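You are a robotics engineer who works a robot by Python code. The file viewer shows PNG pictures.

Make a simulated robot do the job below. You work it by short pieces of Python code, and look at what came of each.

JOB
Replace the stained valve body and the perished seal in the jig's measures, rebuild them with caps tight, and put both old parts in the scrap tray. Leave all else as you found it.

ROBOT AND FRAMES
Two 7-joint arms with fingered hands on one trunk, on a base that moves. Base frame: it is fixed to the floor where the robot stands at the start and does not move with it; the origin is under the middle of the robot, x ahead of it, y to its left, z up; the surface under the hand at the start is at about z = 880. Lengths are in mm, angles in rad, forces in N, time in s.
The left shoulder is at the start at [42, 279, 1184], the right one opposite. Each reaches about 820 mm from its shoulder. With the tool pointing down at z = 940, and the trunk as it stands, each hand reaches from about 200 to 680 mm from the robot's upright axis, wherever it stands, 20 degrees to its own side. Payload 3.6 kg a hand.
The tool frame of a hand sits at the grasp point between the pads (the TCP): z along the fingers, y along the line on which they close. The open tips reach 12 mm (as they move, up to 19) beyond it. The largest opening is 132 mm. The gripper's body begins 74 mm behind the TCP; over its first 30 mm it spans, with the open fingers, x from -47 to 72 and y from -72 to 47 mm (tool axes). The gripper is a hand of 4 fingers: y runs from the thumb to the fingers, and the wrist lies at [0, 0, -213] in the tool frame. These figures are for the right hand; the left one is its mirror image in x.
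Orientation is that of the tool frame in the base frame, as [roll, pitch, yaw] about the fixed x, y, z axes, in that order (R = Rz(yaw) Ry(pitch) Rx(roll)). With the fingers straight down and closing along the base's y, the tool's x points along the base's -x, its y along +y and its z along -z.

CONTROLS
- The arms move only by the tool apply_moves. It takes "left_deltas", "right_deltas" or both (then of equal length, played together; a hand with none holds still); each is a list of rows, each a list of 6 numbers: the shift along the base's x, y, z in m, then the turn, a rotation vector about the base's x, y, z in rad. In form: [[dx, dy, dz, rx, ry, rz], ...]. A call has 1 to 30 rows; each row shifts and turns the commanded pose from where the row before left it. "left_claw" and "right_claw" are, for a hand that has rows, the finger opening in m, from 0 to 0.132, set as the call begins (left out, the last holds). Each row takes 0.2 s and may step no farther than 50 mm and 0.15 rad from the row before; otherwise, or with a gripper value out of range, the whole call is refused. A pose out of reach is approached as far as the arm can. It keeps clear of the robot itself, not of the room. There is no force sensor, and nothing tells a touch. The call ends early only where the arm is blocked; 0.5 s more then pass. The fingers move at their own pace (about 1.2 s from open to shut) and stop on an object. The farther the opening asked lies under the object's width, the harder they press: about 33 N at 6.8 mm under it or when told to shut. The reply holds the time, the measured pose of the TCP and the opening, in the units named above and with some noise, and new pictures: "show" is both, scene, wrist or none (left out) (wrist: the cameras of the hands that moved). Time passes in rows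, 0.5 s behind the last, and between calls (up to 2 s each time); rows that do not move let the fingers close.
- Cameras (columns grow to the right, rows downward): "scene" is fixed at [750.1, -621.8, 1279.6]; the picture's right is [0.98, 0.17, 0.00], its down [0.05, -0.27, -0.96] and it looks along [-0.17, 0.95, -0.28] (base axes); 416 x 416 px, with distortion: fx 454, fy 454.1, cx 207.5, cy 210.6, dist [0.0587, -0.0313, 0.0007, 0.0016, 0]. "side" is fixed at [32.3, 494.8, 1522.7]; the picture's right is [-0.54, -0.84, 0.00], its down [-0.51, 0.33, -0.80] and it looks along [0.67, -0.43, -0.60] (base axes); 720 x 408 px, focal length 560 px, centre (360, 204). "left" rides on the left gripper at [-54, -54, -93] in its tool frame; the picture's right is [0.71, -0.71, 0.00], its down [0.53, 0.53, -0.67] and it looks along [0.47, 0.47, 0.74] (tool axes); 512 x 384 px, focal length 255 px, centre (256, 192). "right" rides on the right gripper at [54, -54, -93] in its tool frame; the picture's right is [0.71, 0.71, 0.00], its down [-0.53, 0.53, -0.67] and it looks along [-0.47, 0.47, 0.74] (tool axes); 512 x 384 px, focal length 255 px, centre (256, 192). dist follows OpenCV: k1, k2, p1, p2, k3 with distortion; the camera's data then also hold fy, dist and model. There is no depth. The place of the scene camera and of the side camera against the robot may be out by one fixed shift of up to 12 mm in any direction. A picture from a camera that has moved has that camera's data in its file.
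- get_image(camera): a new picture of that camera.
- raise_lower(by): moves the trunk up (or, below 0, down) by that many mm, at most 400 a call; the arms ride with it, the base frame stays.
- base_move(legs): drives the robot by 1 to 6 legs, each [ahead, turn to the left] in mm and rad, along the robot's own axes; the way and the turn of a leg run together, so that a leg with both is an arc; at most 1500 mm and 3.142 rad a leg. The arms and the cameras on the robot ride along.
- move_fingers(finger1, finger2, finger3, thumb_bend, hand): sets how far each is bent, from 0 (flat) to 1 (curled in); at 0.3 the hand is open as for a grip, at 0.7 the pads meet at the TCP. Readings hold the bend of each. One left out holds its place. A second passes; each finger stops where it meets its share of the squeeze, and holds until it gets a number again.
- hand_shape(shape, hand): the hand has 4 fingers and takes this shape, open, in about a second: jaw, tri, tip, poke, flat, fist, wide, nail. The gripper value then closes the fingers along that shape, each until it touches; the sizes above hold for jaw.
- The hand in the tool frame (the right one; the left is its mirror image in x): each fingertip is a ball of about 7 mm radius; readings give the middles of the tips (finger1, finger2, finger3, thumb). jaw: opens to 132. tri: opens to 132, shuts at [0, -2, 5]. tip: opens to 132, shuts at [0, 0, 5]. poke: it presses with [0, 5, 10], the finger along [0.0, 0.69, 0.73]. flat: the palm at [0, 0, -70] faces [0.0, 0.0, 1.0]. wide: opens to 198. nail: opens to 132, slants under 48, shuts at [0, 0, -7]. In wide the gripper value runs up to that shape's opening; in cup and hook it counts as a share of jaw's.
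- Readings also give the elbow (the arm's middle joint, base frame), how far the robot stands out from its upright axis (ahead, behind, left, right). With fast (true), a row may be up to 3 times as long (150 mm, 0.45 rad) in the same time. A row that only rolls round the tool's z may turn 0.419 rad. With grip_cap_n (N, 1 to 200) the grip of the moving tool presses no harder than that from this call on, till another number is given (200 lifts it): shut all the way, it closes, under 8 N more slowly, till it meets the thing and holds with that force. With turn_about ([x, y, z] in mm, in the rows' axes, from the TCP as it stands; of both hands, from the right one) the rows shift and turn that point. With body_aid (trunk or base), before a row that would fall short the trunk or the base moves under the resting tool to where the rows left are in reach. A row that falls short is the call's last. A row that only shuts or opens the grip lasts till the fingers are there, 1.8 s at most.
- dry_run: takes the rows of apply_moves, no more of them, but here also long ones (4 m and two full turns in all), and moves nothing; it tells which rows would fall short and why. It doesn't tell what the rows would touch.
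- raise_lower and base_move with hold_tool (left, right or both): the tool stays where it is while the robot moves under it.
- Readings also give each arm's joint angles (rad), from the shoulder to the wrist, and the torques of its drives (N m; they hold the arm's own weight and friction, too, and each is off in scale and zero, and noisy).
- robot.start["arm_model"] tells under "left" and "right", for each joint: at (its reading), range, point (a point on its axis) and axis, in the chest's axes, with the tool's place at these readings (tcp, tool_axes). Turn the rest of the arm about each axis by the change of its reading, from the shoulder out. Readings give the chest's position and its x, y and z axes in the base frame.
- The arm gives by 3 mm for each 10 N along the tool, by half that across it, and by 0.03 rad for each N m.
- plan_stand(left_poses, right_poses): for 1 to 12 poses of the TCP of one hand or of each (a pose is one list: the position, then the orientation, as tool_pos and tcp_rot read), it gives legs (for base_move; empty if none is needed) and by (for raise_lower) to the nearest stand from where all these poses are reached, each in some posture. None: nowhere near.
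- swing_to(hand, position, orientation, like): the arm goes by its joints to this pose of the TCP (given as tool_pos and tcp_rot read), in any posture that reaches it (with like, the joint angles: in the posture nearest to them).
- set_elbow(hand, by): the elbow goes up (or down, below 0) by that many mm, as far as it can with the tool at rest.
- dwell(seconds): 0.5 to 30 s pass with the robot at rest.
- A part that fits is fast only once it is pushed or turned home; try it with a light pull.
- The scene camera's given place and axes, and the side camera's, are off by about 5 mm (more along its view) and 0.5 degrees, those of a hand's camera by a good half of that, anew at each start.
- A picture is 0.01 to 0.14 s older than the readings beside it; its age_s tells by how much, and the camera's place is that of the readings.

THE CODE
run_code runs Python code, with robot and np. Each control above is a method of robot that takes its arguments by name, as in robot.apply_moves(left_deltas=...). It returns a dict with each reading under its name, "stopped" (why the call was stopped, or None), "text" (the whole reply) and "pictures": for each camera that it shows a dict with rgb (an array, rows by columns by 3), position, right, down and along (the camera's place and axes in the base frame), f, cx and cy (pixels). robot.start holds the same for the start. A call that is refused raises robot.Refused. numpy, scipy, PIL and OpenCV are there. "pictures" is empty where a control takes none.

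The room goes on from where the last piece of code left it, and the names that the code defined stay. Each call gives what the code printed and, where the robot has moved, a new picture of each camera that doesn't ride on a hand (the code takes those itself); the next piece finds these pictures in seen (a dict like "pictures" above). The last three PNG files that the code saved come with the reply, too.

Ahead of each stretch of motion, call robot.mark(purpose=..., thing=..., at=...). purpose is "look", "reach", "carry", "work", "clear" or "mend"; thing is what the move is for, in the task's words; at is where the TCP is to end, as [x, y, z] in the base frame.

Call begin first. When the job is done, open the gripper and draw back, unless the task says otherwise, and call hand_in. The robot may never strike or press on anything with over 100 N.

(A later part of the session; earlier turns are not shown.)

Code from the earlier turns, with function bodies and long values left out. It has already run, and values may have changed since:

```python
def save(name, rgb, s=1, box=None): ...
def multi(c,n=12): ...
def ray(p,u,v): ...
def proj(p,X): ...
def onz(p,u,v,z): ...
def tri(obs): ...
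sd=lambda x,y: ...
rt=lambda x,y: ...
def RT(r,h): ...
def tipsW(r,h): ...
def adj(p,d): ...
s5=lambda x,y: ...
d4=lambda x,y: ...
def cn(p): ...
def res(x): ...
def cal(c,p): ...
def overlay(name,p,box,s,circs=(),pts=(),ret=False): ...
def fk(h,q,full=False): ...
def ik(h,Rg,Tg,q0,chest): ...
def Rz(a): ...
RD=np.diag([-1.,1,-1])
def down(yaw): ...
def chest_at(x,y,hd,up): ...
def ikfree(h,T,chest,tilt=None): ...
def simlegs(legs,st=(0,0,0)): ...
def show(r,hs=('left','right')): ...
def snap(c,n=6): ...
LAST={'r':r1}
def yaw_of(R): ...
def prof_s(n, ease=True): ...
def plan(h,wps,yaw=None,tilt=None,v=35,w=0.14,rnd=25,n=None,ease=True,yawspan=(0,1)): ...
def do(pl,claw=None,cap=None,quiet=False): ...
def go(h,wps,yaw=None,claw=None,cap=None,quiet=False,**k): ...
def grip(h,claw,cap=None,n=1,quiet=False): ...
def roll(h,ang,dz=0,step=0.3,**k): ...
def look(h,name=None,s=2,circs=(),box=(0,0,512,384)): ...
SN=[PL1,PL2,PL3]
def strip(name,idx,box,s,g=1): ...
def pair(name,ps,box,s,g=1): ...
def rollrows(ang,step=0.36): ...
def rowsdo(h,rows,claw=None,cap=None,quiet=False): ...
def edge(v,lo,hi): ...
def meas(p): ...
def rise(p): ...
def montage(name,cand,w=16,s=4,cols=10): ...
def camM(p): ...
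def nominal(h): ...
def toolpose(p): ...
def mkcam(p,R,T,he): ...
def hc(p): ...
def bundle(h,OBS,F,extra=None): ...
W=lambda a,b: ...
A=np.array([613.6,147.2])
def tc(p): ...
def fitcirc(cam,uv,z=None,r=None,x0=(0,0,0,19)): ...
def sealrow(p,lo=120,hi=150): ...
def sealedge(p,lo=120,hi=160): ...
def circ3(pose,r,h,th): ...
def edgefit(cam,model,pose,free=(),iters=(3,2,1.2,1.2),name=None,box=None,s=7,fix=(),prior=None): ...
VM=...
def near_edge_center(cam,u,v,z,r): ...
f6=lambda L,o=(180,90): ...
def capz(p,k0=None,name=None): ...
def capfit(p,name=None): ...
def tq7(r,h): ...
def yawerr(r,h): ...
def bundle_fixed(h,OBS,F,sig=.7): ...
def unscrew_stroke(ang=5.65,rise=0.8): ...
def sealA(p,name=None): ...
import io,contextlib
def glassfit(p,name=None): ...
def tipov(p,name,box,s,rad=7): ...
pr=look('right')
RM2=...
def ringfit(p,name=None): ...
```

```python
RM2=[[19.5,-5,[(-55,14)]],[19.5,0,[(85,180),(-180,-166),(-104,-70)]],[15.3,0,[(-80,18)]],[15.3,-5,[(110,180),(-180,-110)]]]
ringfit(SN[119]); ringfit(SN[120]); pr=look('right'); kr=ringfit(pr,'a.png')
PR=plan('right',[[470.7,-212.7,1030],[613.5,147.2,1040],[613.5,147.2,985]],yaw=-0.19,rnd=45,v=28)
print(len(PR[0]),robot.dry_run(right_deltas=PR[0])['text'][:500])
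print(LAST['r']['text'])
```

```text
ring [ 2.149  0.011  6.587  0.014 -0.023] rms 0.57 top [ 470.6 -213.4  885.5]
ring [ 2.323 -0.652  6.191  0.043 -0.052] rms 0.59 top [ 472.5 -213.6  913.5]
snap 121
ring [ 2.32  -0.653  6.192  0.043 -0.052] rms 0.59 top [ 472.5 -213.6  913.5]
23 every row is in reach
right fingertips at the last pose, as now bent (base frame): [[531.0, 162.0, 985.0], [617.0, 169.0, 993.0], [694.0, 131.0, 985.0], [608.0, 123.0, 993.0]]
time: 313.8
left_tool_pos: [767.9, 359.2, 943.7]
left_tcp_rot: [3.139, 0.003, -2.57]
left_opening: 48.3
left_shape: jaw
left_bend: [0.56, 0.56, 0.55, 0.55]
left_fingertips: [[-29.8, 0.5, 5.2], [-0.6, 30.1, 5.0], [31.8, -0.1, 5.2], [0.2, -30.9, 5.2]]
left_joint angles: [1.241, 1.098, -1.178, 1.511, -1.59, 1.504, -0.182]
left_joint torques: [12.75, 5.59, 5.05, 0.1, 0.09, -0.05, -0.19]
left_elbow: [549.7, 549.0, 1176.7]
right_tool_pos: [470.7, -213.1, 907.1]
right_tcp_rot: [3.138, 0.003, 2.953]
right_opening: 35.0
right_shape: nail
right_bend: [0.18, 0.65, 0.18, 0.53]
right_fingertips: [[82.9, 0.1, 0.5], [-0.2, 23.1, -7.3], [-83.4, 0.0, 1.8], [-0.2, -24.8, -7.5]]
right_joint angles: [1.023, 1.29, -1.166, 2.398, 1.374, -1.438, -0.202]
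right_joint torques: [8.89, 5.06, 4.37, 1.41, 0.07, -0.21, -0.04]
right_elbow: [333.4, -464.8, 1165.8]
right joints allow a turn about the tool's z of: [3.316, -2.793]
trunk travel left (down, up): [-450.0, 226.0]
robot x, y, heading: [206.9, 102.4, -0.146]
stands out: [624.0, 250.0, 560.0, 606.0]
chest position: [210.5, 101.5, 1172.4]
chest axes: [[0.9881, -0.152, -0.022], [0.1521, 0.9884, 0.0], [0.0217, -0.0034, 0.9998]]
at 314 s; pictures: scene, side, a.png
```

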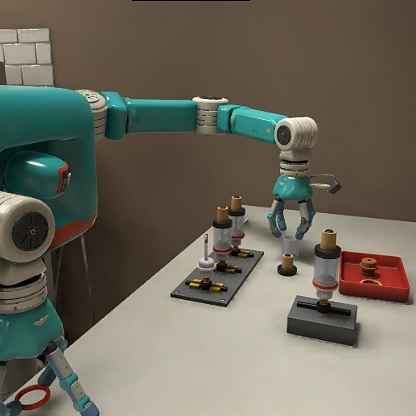

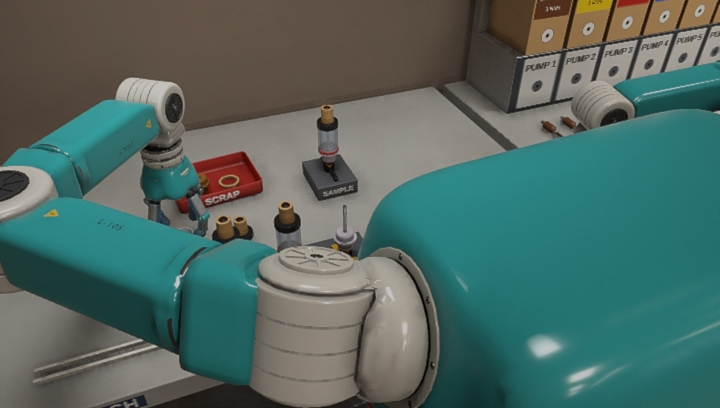

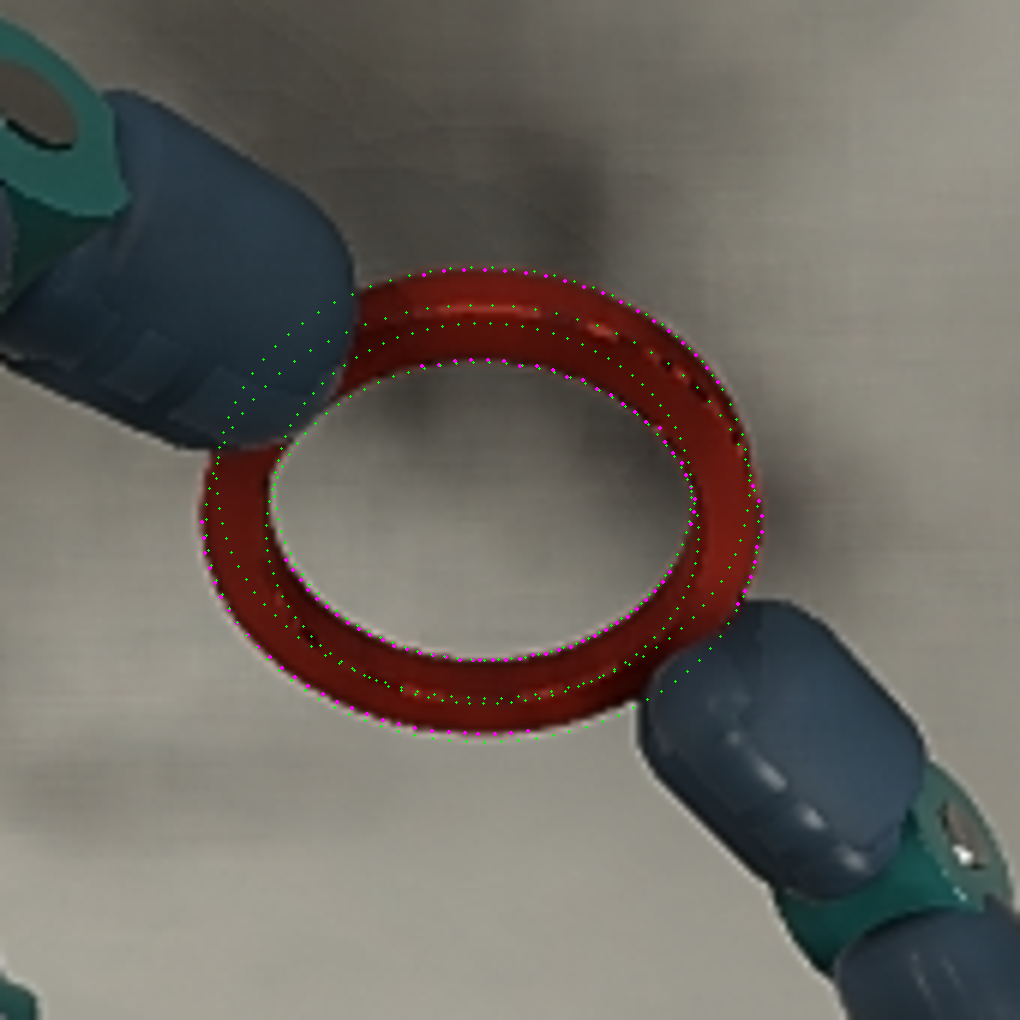

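```python
PR=plan('right',[[471,-212.7,1035],[614,149.7,1045],[614,149.7,1008]],yaw=-0.975,rnd=45,v=28,yawspan=(0.1,0.75))
d=robot.dry_run(right_deltas=PR[0]); print(len(PR[0]),d['text'][:400])
if 'every row' in d['text']:
    r=do({'right':PR})
    pr=look('right'); kr=ringfit(pr)
    overlay('a.png',hc(pr),(0,0,512,384),2,[(A[0],A[1],932,18.5),(A[0],A[1],943,13.3),(A[0],A[1],995.5,3)])
```

```text
22 every row is in reach
right fingertips at the last pose, as now bent (base frame): [[566.0, 218.0, 1008.0], [632.0, 163.0, 1016.0], [660.0, 81.0, 1008.0], [593.0, 136.0, 1016.0]]
right t 318.6 rows 22 pos [ 610.8  147.8 1008.3] err [-3.2 -1.9  0.3] rot err [-0.003 -0.001  0.   ] yaw -0.97 open 34.8
   q [ 1.72  0.11 -1.25  1.26  1.62 -1.59  0.74] tq [12.63, 5.0, 5.07, 0.3, -0.03, -0.07, -0.07]
   tips [[82.0, -0.6, 2.2], [0.3, 23.8, -7.9], [-82.6, -0.1, 1.5], [-0.2, -24.8, -7.5]] mid [ 610.5  147.5 1011.2]
snap 122
ring [ 2.665 -0.52   5.479  0.052 -0.105] rms 0.56 top [ 612.   146.  1014.9]
at 319 s; pictures: scene, side, a.png
```

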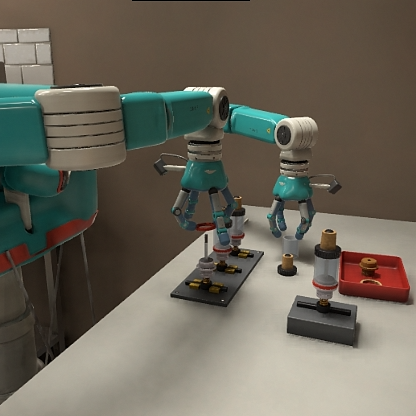

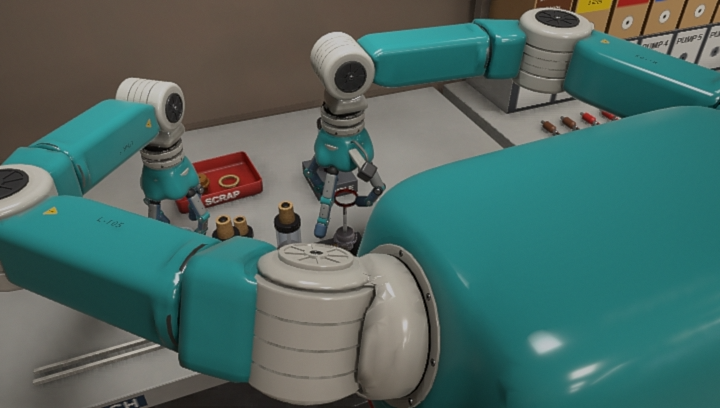

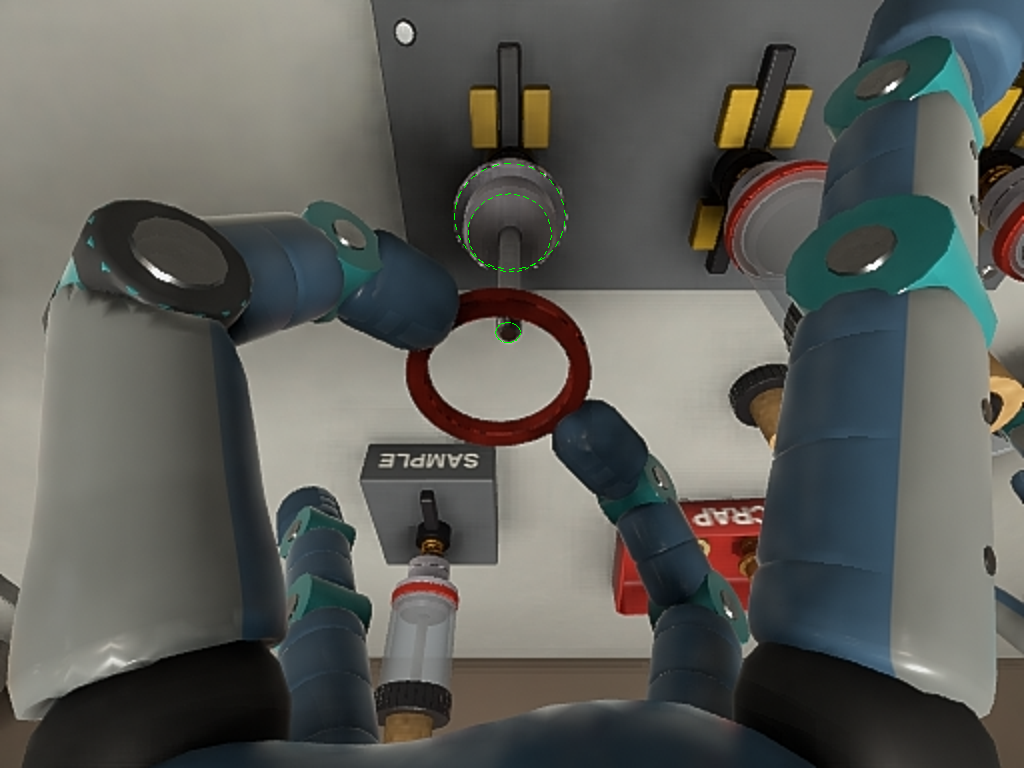

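```python
r=go('right',[[615.2,150.5,950]],yaw=-0.975,v=14)
pr=look('right'); kr=ringfit(pr,'b.png')
overlay('a.png',hc(pr),(170,100,340,270),6,[(A[0],A[1],932,18.5),(A[0],A[1],943,13.3),(A[0],A[1],995.5,3),(A[0],A[1],943,3)])
```

```text
right t 320.3 rows 7 pos [616.3 151.5 949.9] err [ 1.1  1.  -0.1] rot err [-0.003 -0.     0.   ] yaw -0.97 open 33.3
   q [ 1.62  0.06 -1.32  1.22  1.54 -1.52  0.73] tq [13.0, 3.9, 4.93, 0.69, -0.03, -0.05, -0.07]
   tips [[87.5, 0.6, -1.7], [0.3, 24.4, -5.7], [-87.3, 0.9, -1.2], [0.6, -22.9, -6.7]] mid [616.8 152.2 953.7]
snap 123
ring [ 2.449 -0.171  5.258  0.028 -0.124] rms 0.68 top [617.5 149.2 956.2]
at 320 s; pictures: scene, side, b.png, a.png
```

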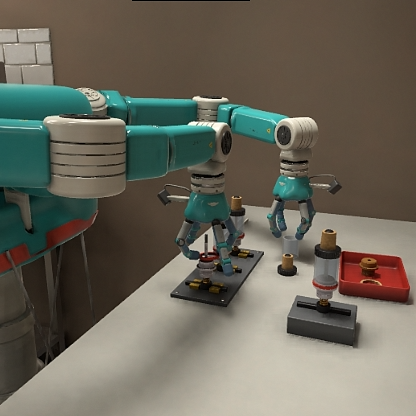

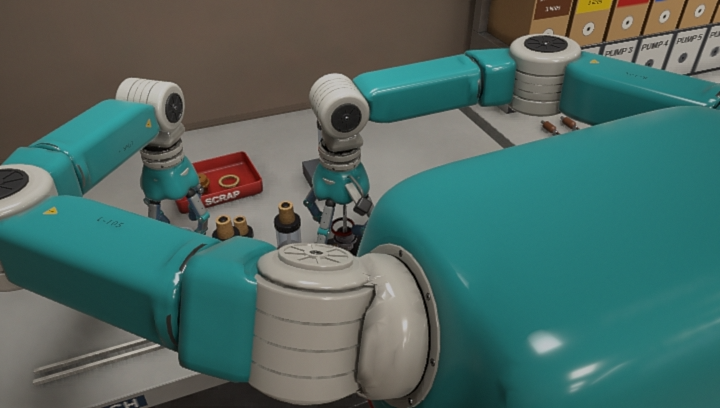

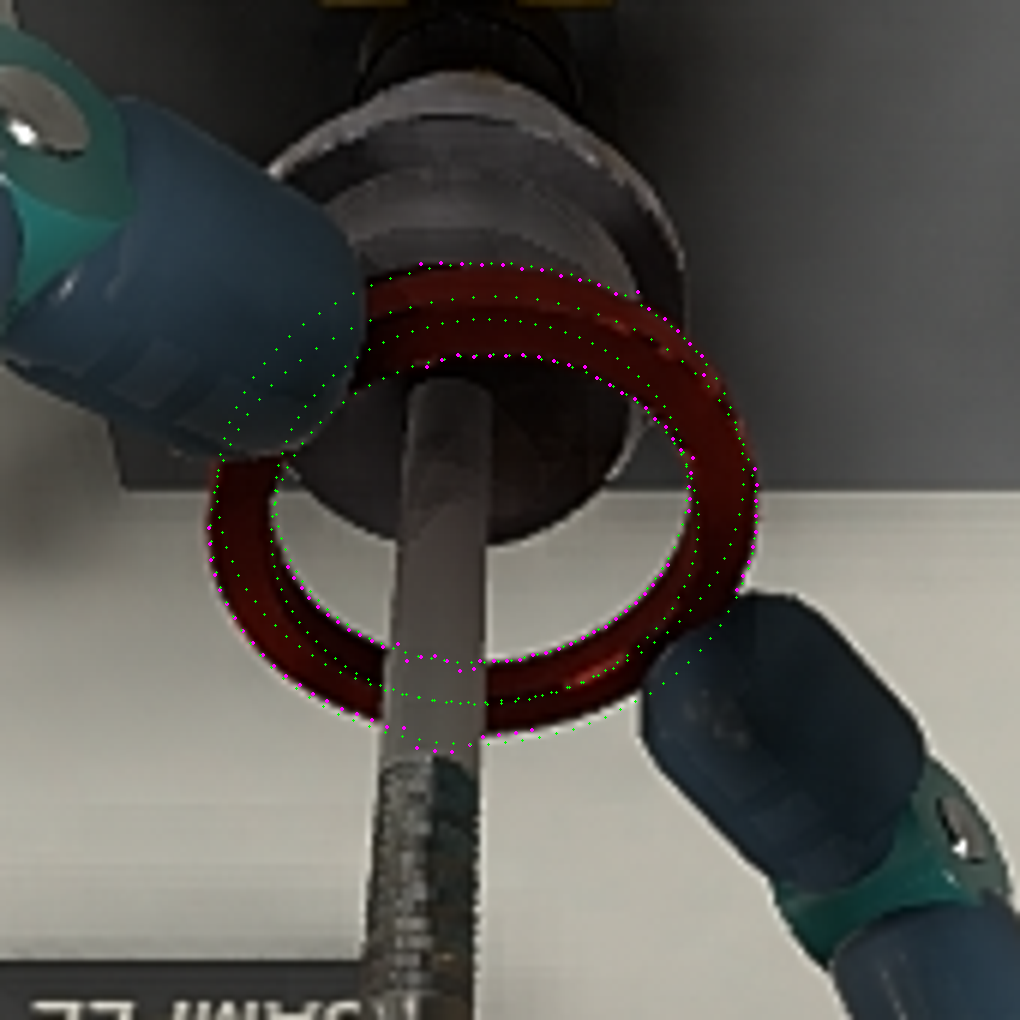

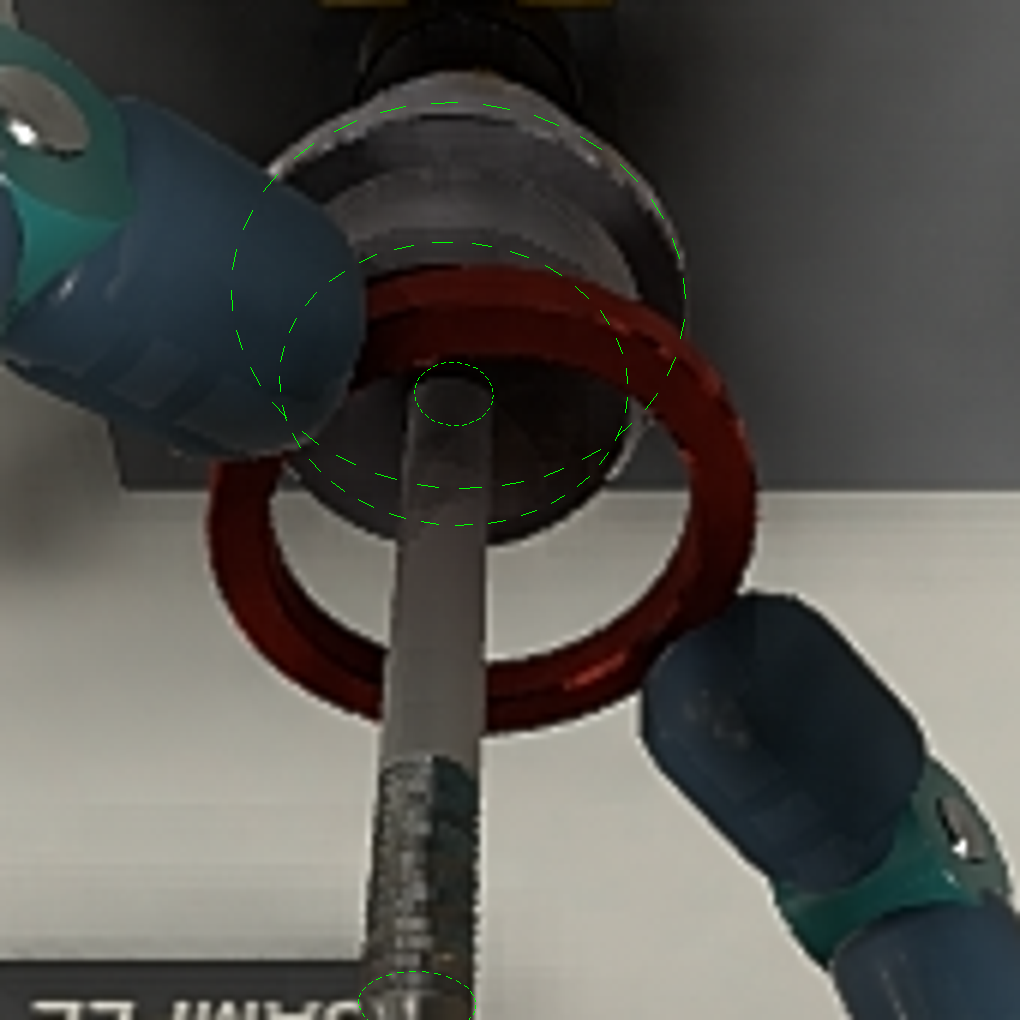

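```python
print(VM)
c=hc(pr); c2=dict(c); c2['rgb']=(255*(c['rgb']/255.)**0.55).astype(np.uint8)
VV=[[18.5,0,[(-85,22)]],[13.3,11,[(140,165),(-168,-130)]],[14.7,0,[(-60,20)]]]
for z0 in (932,933.5):
    k,_=edgefit(c2,VV,[613.9,147.0,z0,0,0],iters=(2.5,1.5,1.2),fix=(3,4),name='a.png',box=(190,100,310,220),s=8)
RM3=[[19.5,-5,[(-55,14)]],[19.5,0,[(85,140),(-104,-70)]],[15.3,0,[(-80,-10)]],[15.3,-5,[(110,145),(-175,-110)]]]
k,_=edgefit(c2,RM3,[617.5,149.2,956.2,0,0],iters=(3,2,1.2),name='b.png',box=(190,120,310,240),s=8)
```

```text
[[np.float64(13.306045916974597), 0, [(-88, 88), (135, 225)]], [np.float64(3.5354500518705128), 0, [(0, 359)]], [np.float64(14.024450054275036), -28.5, [(-22, 22)]]]
pose [612.733 147.101 935.878   0.      0.   ] rms 0.49 [(18.5, 0), (13.3, 11), (14.7, 0)]
pose [612.657 147.108 935.952   0.      0.   ] rms 0.49 [(18.5, 0), (13.3, 11), (14.7, 0)]
pose [617.752 149.166 956.013  -0.099  -0.107] rms 0.58 [(19.5, -5), (19.5, 0), (15.3, 0), (15.3, -5)]
at 320 s; pictures: a.png, b.png
```

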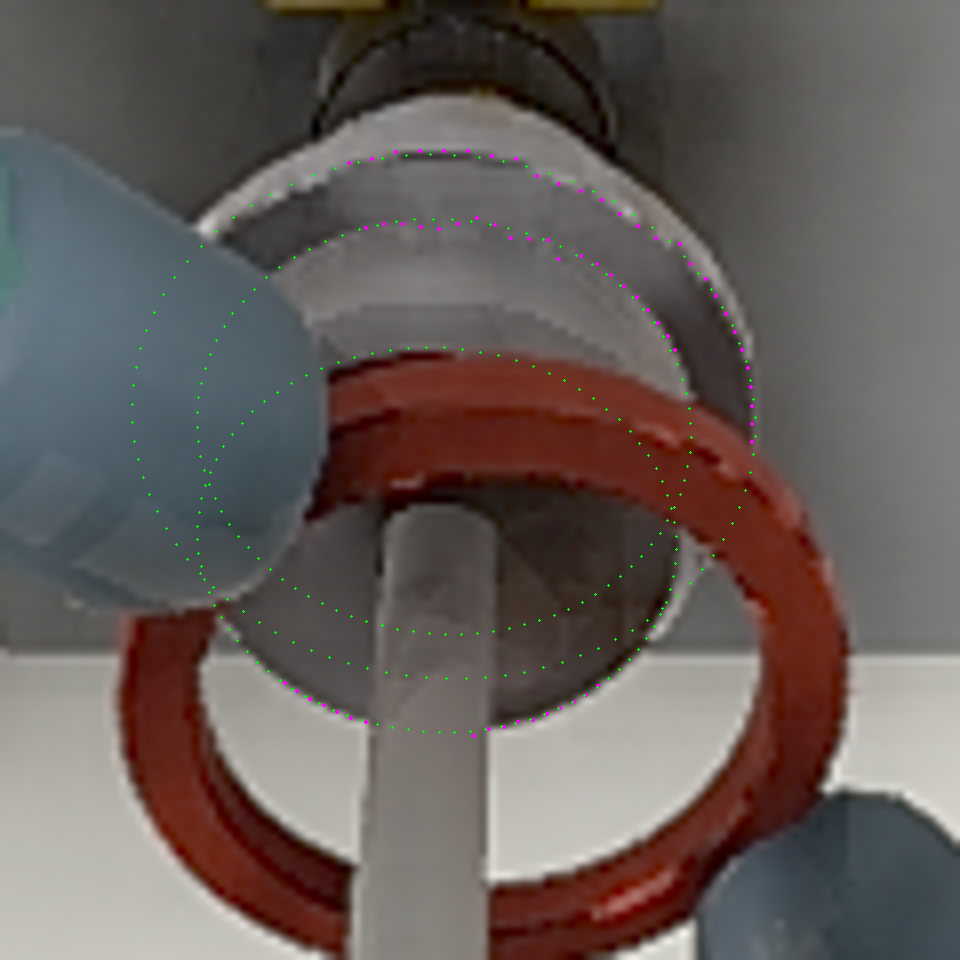

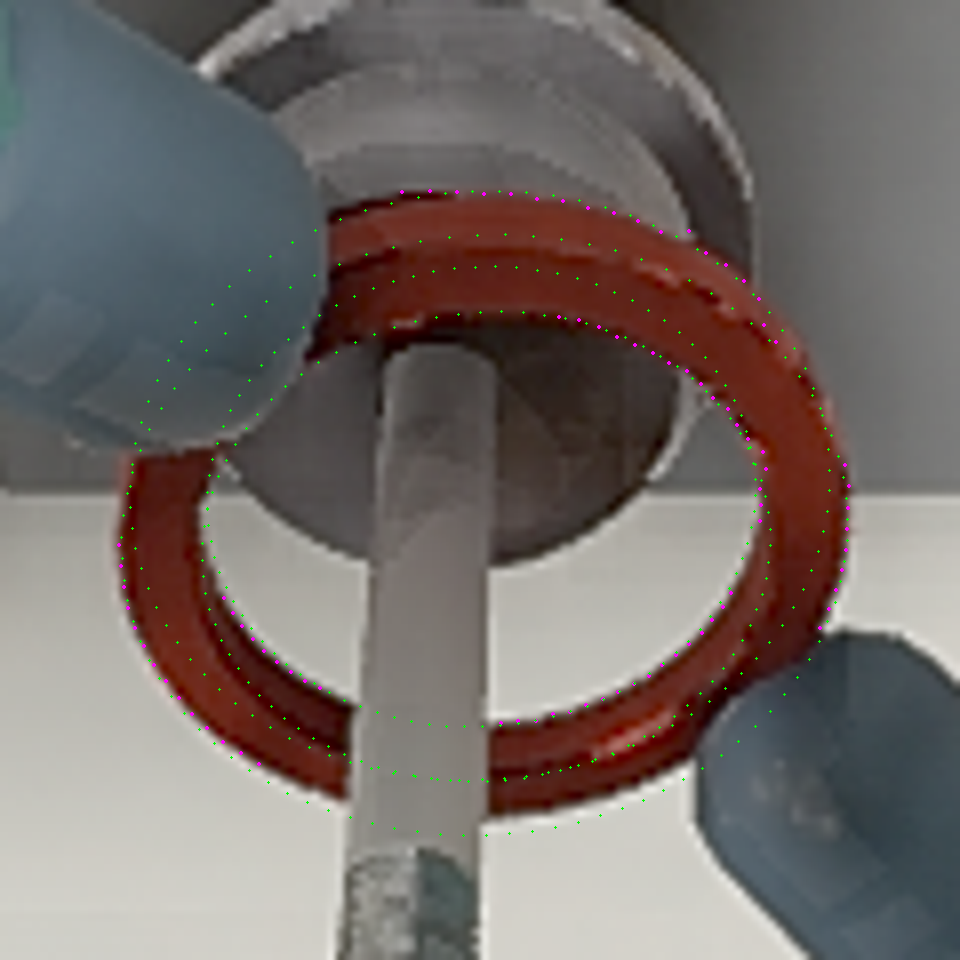

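```python
s=snap('scene',12); sd=snap('side',12)
s2=dict(cal('scene',s)); s2['rgb']=(255*(s['rgb']/255.)**0.7).astype(np.uint8)
overlay('a.png',s2,(180,225,235,285),16,[(A[0],A[1],932,18.5),(617.8,149.3,956,19.5,(0,255,255))])
q=SN[122]; cq=hc(q); cq['rgb']=(255*(cq['rgb']/255.)**0.6).astype(np.uint8)
overlay('b.png',cq,(215,65,295,180),9,[(A[0],A[1],932,18.5),(A[0],A[1],943,13.3),(A[0],A[1],995.5,3)])
overlay('c.png',c2,(200,190,290,300),9,[(A[0],A[1],995.5,3),(A[0],A[1],979.3,3)])
```

```text
at 320 s; pictures: a.png, b.png, c.png
```

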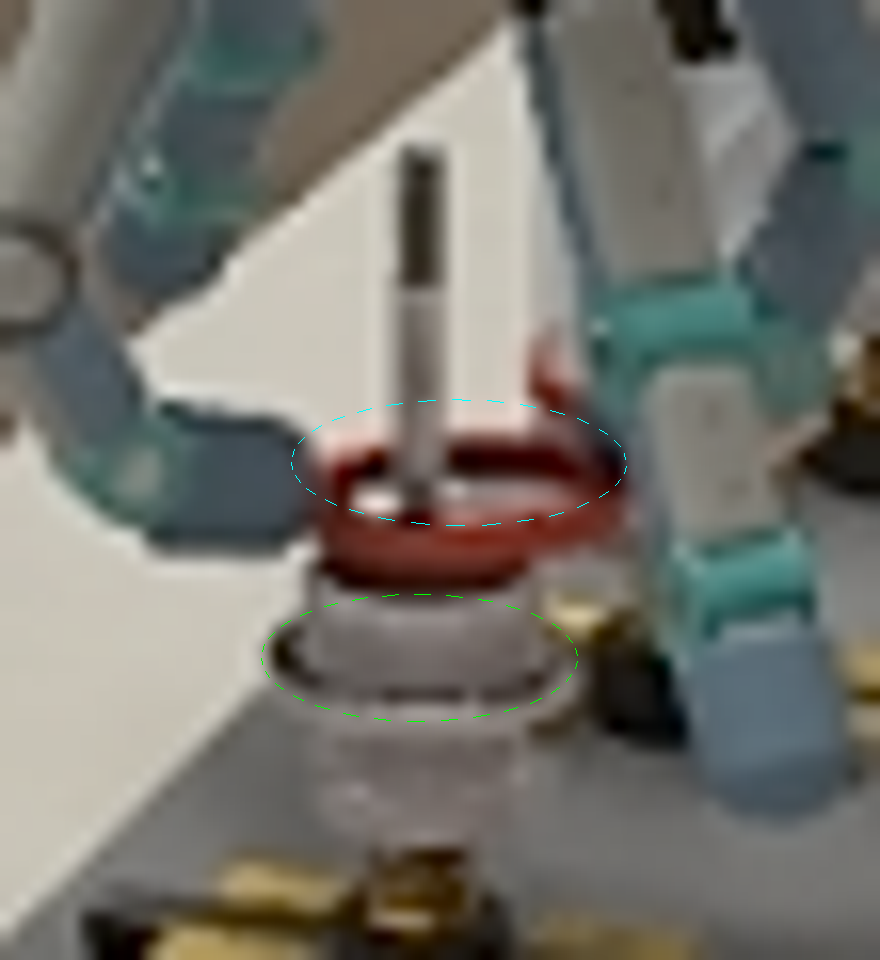

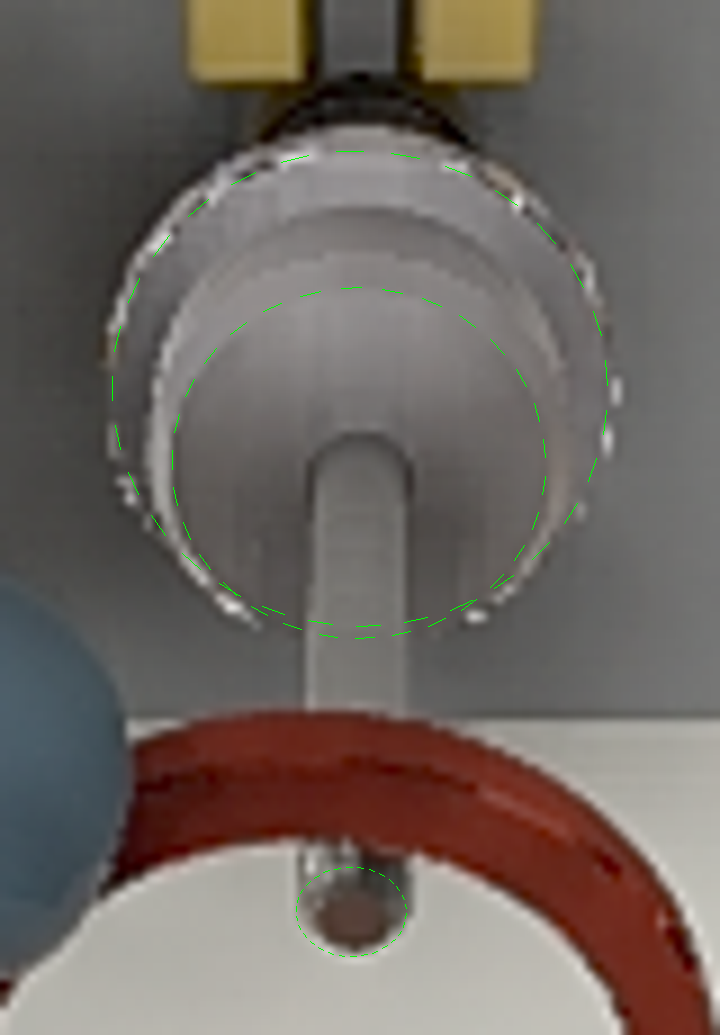

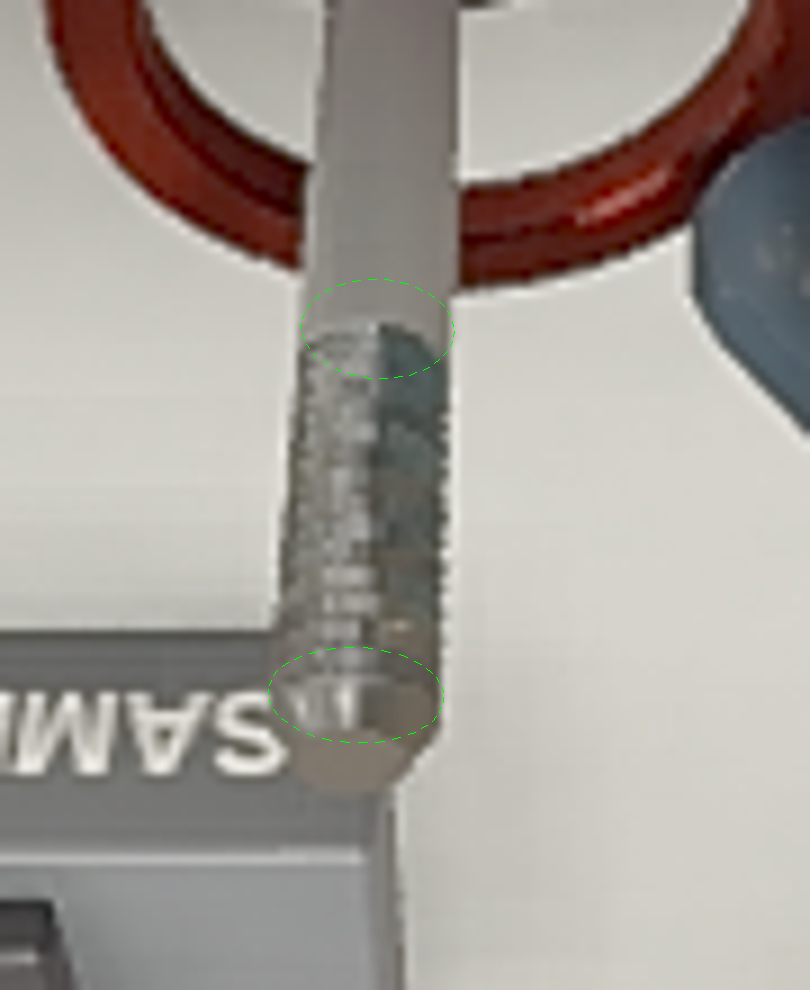

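```python
TR=np.array([0.075,0.075,0])
r=go('right',[[609.3,148.6,950.5]],yaw=-0.975,tilt=TR,v=3,w=0.05)
def relfit(p,v0,r0,name='a.png'):
    c=hc(p); c['rgb']=(255*(c['rgb']/255.)**0.55).astype(np.uint8)
    kv,_=edgefit(c,VV,list(v0)+[0,0],iters=(2.5,1.5,1.2),fix=(3,4),name=name,box=(190,100,310,240),s=7)
    kr,_=edgefit(c,RM3,list(r0)+[0,0],iters=(3,2,1.2),name='b.png',box=(190,100,310,240),s=7)
    print('ring-valve',(kr[:3]-kv[:3]).round(1)); return kv,kr
pr=look('right'); R,T=toolpose(pr)
kv,kr=relfit(pr,[612.7,147.1,935.9],T+R@RD.T@np.array([2.45,-.17,5.6]))
s=snap('scene',12); s2=dict(cal('scene',s)); s2['rgb']=(255*(s['rgb']/255.)**0.7).astype(np.uint8)
overlay('c.png',s2,(180,225,235,285),16,[(A[0],A[1],932,18.5)])
```

```text
right t 321.4 rows 4 pos [609.3 149.1 952.9] err [0.  0.5 2.4] rot err [-0.002 -0.001 -0.001] yaw -0.97 open 33.2
   q [ 1.58  0.1  -1.27  1.25  1.59 -1.5   0.69] tq [12.81, 3.89, 5.29, 0.58, 0.14, -0.04, -0.1]
   tips [[87.5, 0.6, -1.7], [0.2, 22.5, -6.2], [-87.3, 0.9, -1.2], [0.6, -22.9, -6.7]] mid [609.7 149.2 956.8]
snap 124
pose [613.14  146.862 936.355   0.      0.   ] rms 0.68 [(18.5, 0), (13.3, 11), (14.7, 0)]
pose [611.3   146.444 957.806  -0.038  -0.041] rms 0.52 [(19.5, -5), (19.5, 0), (15.3, 0), (15.3, -5)]
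ring-valve [-1.8 -0.4 21.5]
at 321 s; pictures: scene, side, a.png, b.png, c.png
```

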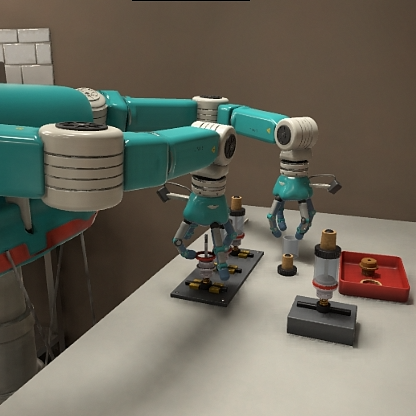

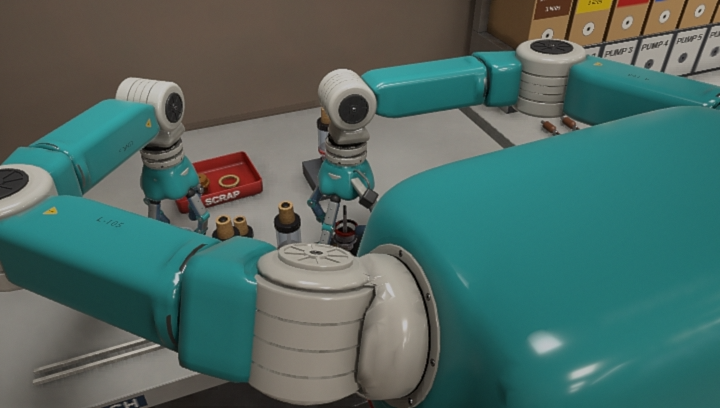

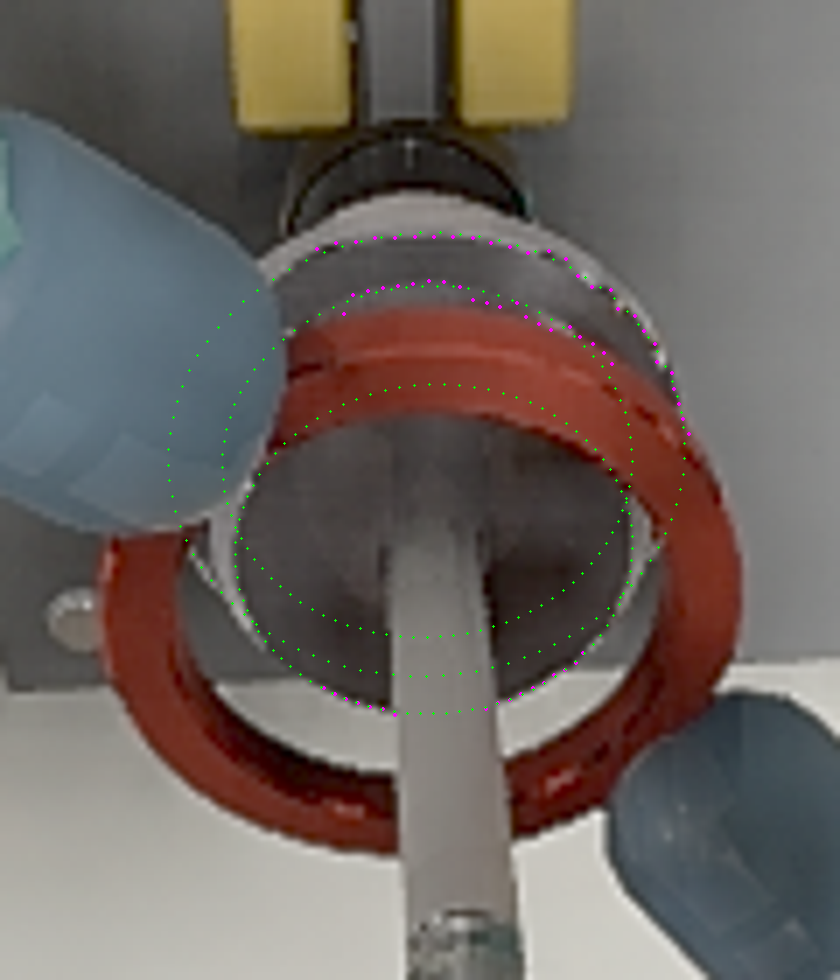

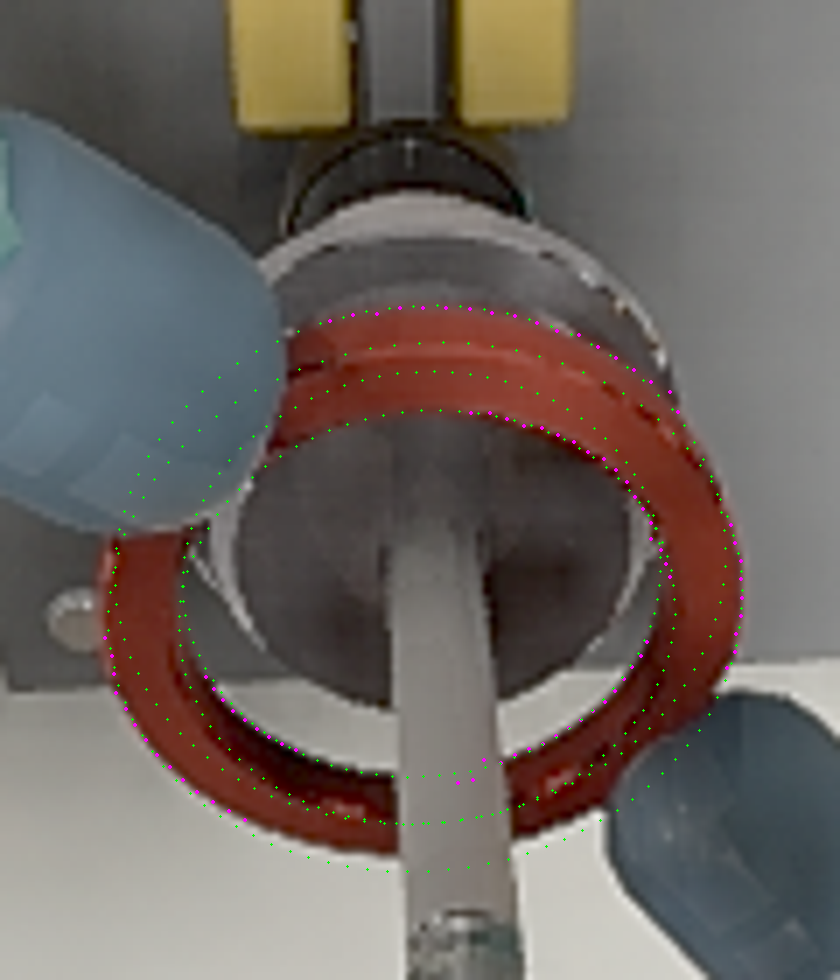

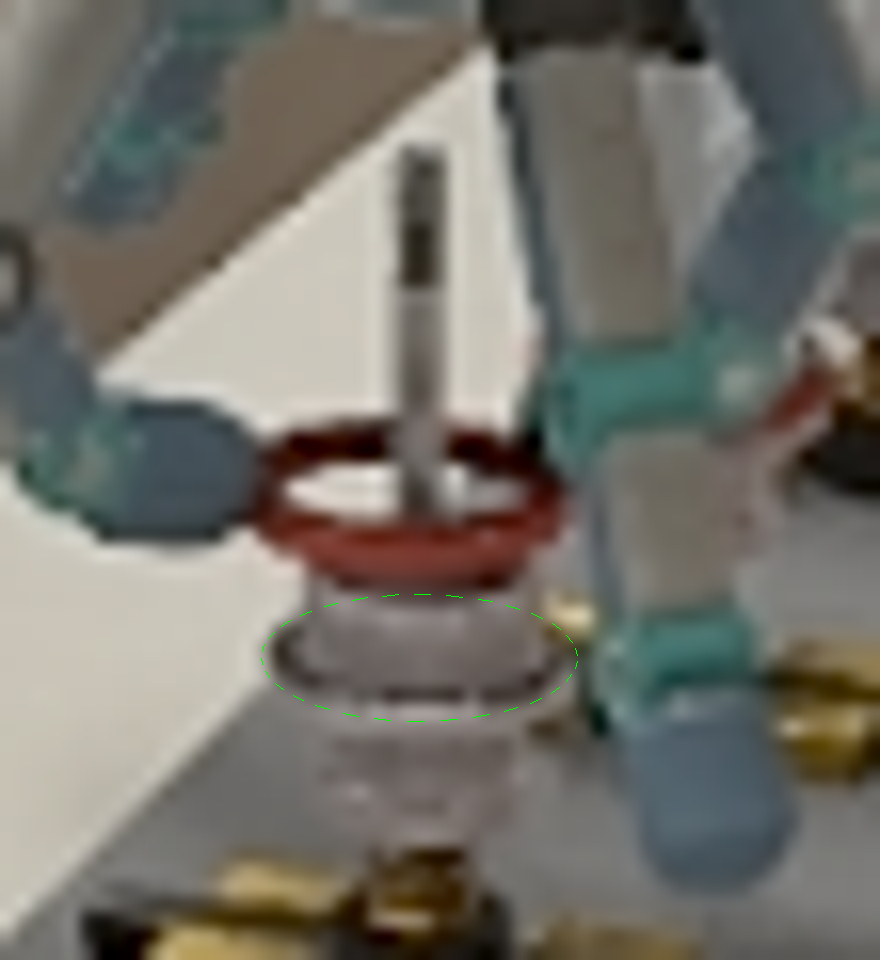

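```python
r=go('right',[[610.0,148.6,943.5]],yaw=-0.975,tilt=TR,v=3,w=0.05)
pr=look('right'); R,T=toolpose(pr)
c=hc(pr); c['rgb']=(255*(c['rgb']/255.)**0.55).astype(np.uint8)
kr,_=edgefit(c,RM3,list(T+R@RD.T@np.array([2.45,-.17,5.3]))+[-.04,-.04],iters=(3,2,1.2),name='b.png',box=(190,100,310,240),s=7)
s=snap('scene',12); s2=dict(cal('scene',s)); s2['rgb']=(255*(s['rgb']/255.)**0.7).astype(np.uint8)
overlay('c.png',s2,(180,225,235,285),16,[(A[0],A[1],932,18.5)])
```

```text
right t 322.5 rows 4 pos [609.  149.2 944. ] err [-1.   0.6  0.5] rot err [-0.002 -0.003 -0.002] yaw -0.97 open 32.8
   q [ 1.57  0.09 -1.28  1.25  1.58 -1.49  0.7 ] tq [11.34, 3.88, 3.93, 1.29, 0.16, -0.28, -0.01]
   tips [[87.5, 0.6, -1.7], [0.2, 23.0, -7.1], [-87.3, 0.9, -1.2], [0.4, -23.7, -6.1]] mid [609.3 149.2 948. ]
snap 125
pose [608.283 146.327 951.255  -0.026  -0.137] rms 0.59 [(19.5, -5), (19.5, 0), (15.3, 0), (15.3, -5)]
at 323 s; pictures: scene, side, b.png, c.png
```

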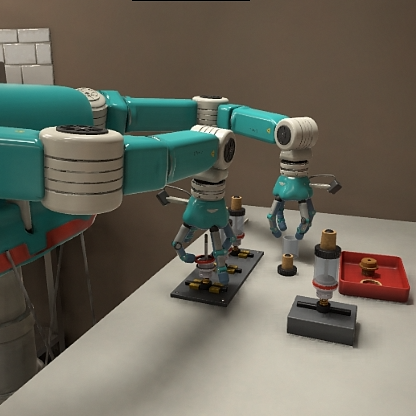

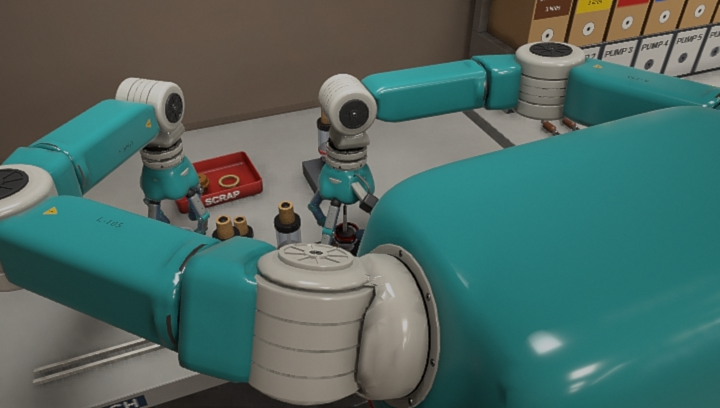

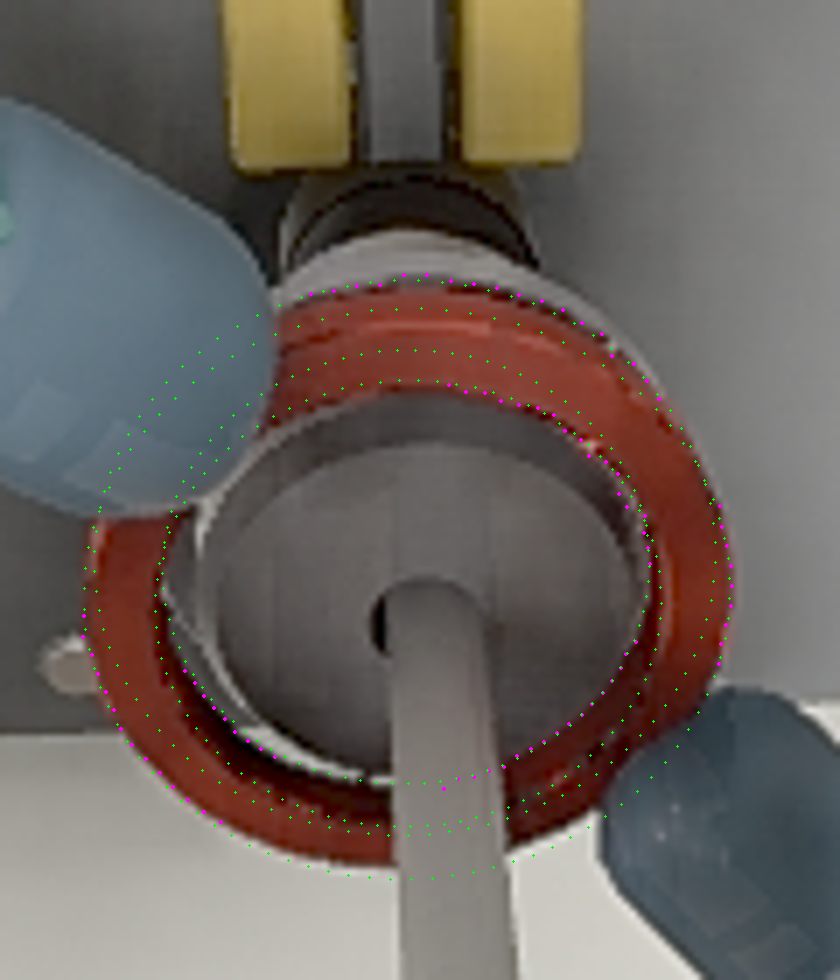

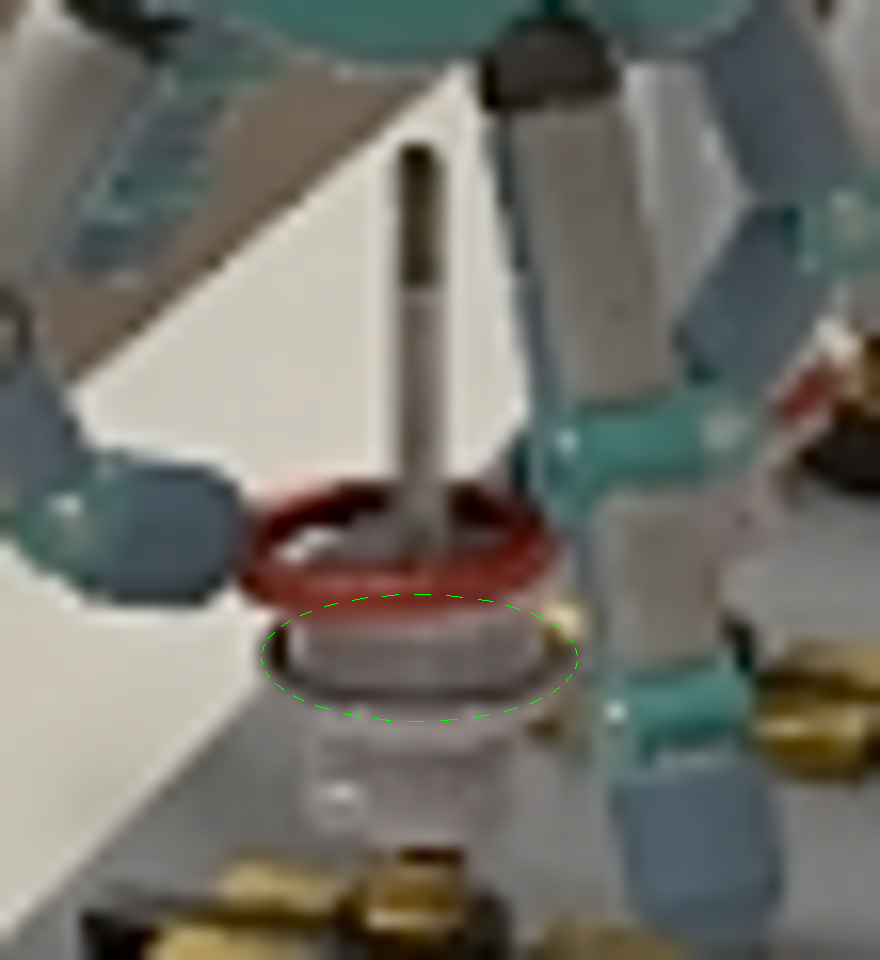

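```python
r=go('right',[[613.4,149.3,945.0]],yaw=-0.975,tilt=TR,v=2,w=0.05)
def chk():
    global pr
    pr=look('right'); R,T=toolpose(pr)
    c=hc(pr); c['rgb']=(255*(c['rgb']/255.)**0.55).astype(np.uint8)
    overlay('b.png',c,(190,100,310,240),7)
    s=snap('scene',12); s2=dict(cal('scene',s)); s2['rgb']=(255*(s['rgb']/255.)**0.7).astype(np.uint8)
    overlay('c.png',s2,(180,225,235,285),16,[(A[0],A[1],932,18.5)])
chk()
```

```text
right t 323.5 rows 2 pos [611.5 150.6 947.2] err [-1.9  1.3  2.2] rot err [-0.003 -0.001 -0.001] yaw -0.97 open 32.6
   q [ 1.57  0.09 -1.28  1.23  1.58 -1.5   0.68] tq [13.44, 4.19, 5.19, 1.21, 0.15, -0.11, -0.03]
   tips [[87.5, 0.6, -1.7], [0.2, 23.0, -7.1], [-87.3, 0.9, -1.2], [0.4, -23.7, -6.1]] mid [611.8 150.6 951.2]
snap 126
at 324 s; pictures: scene, side, b.png, c.png
```

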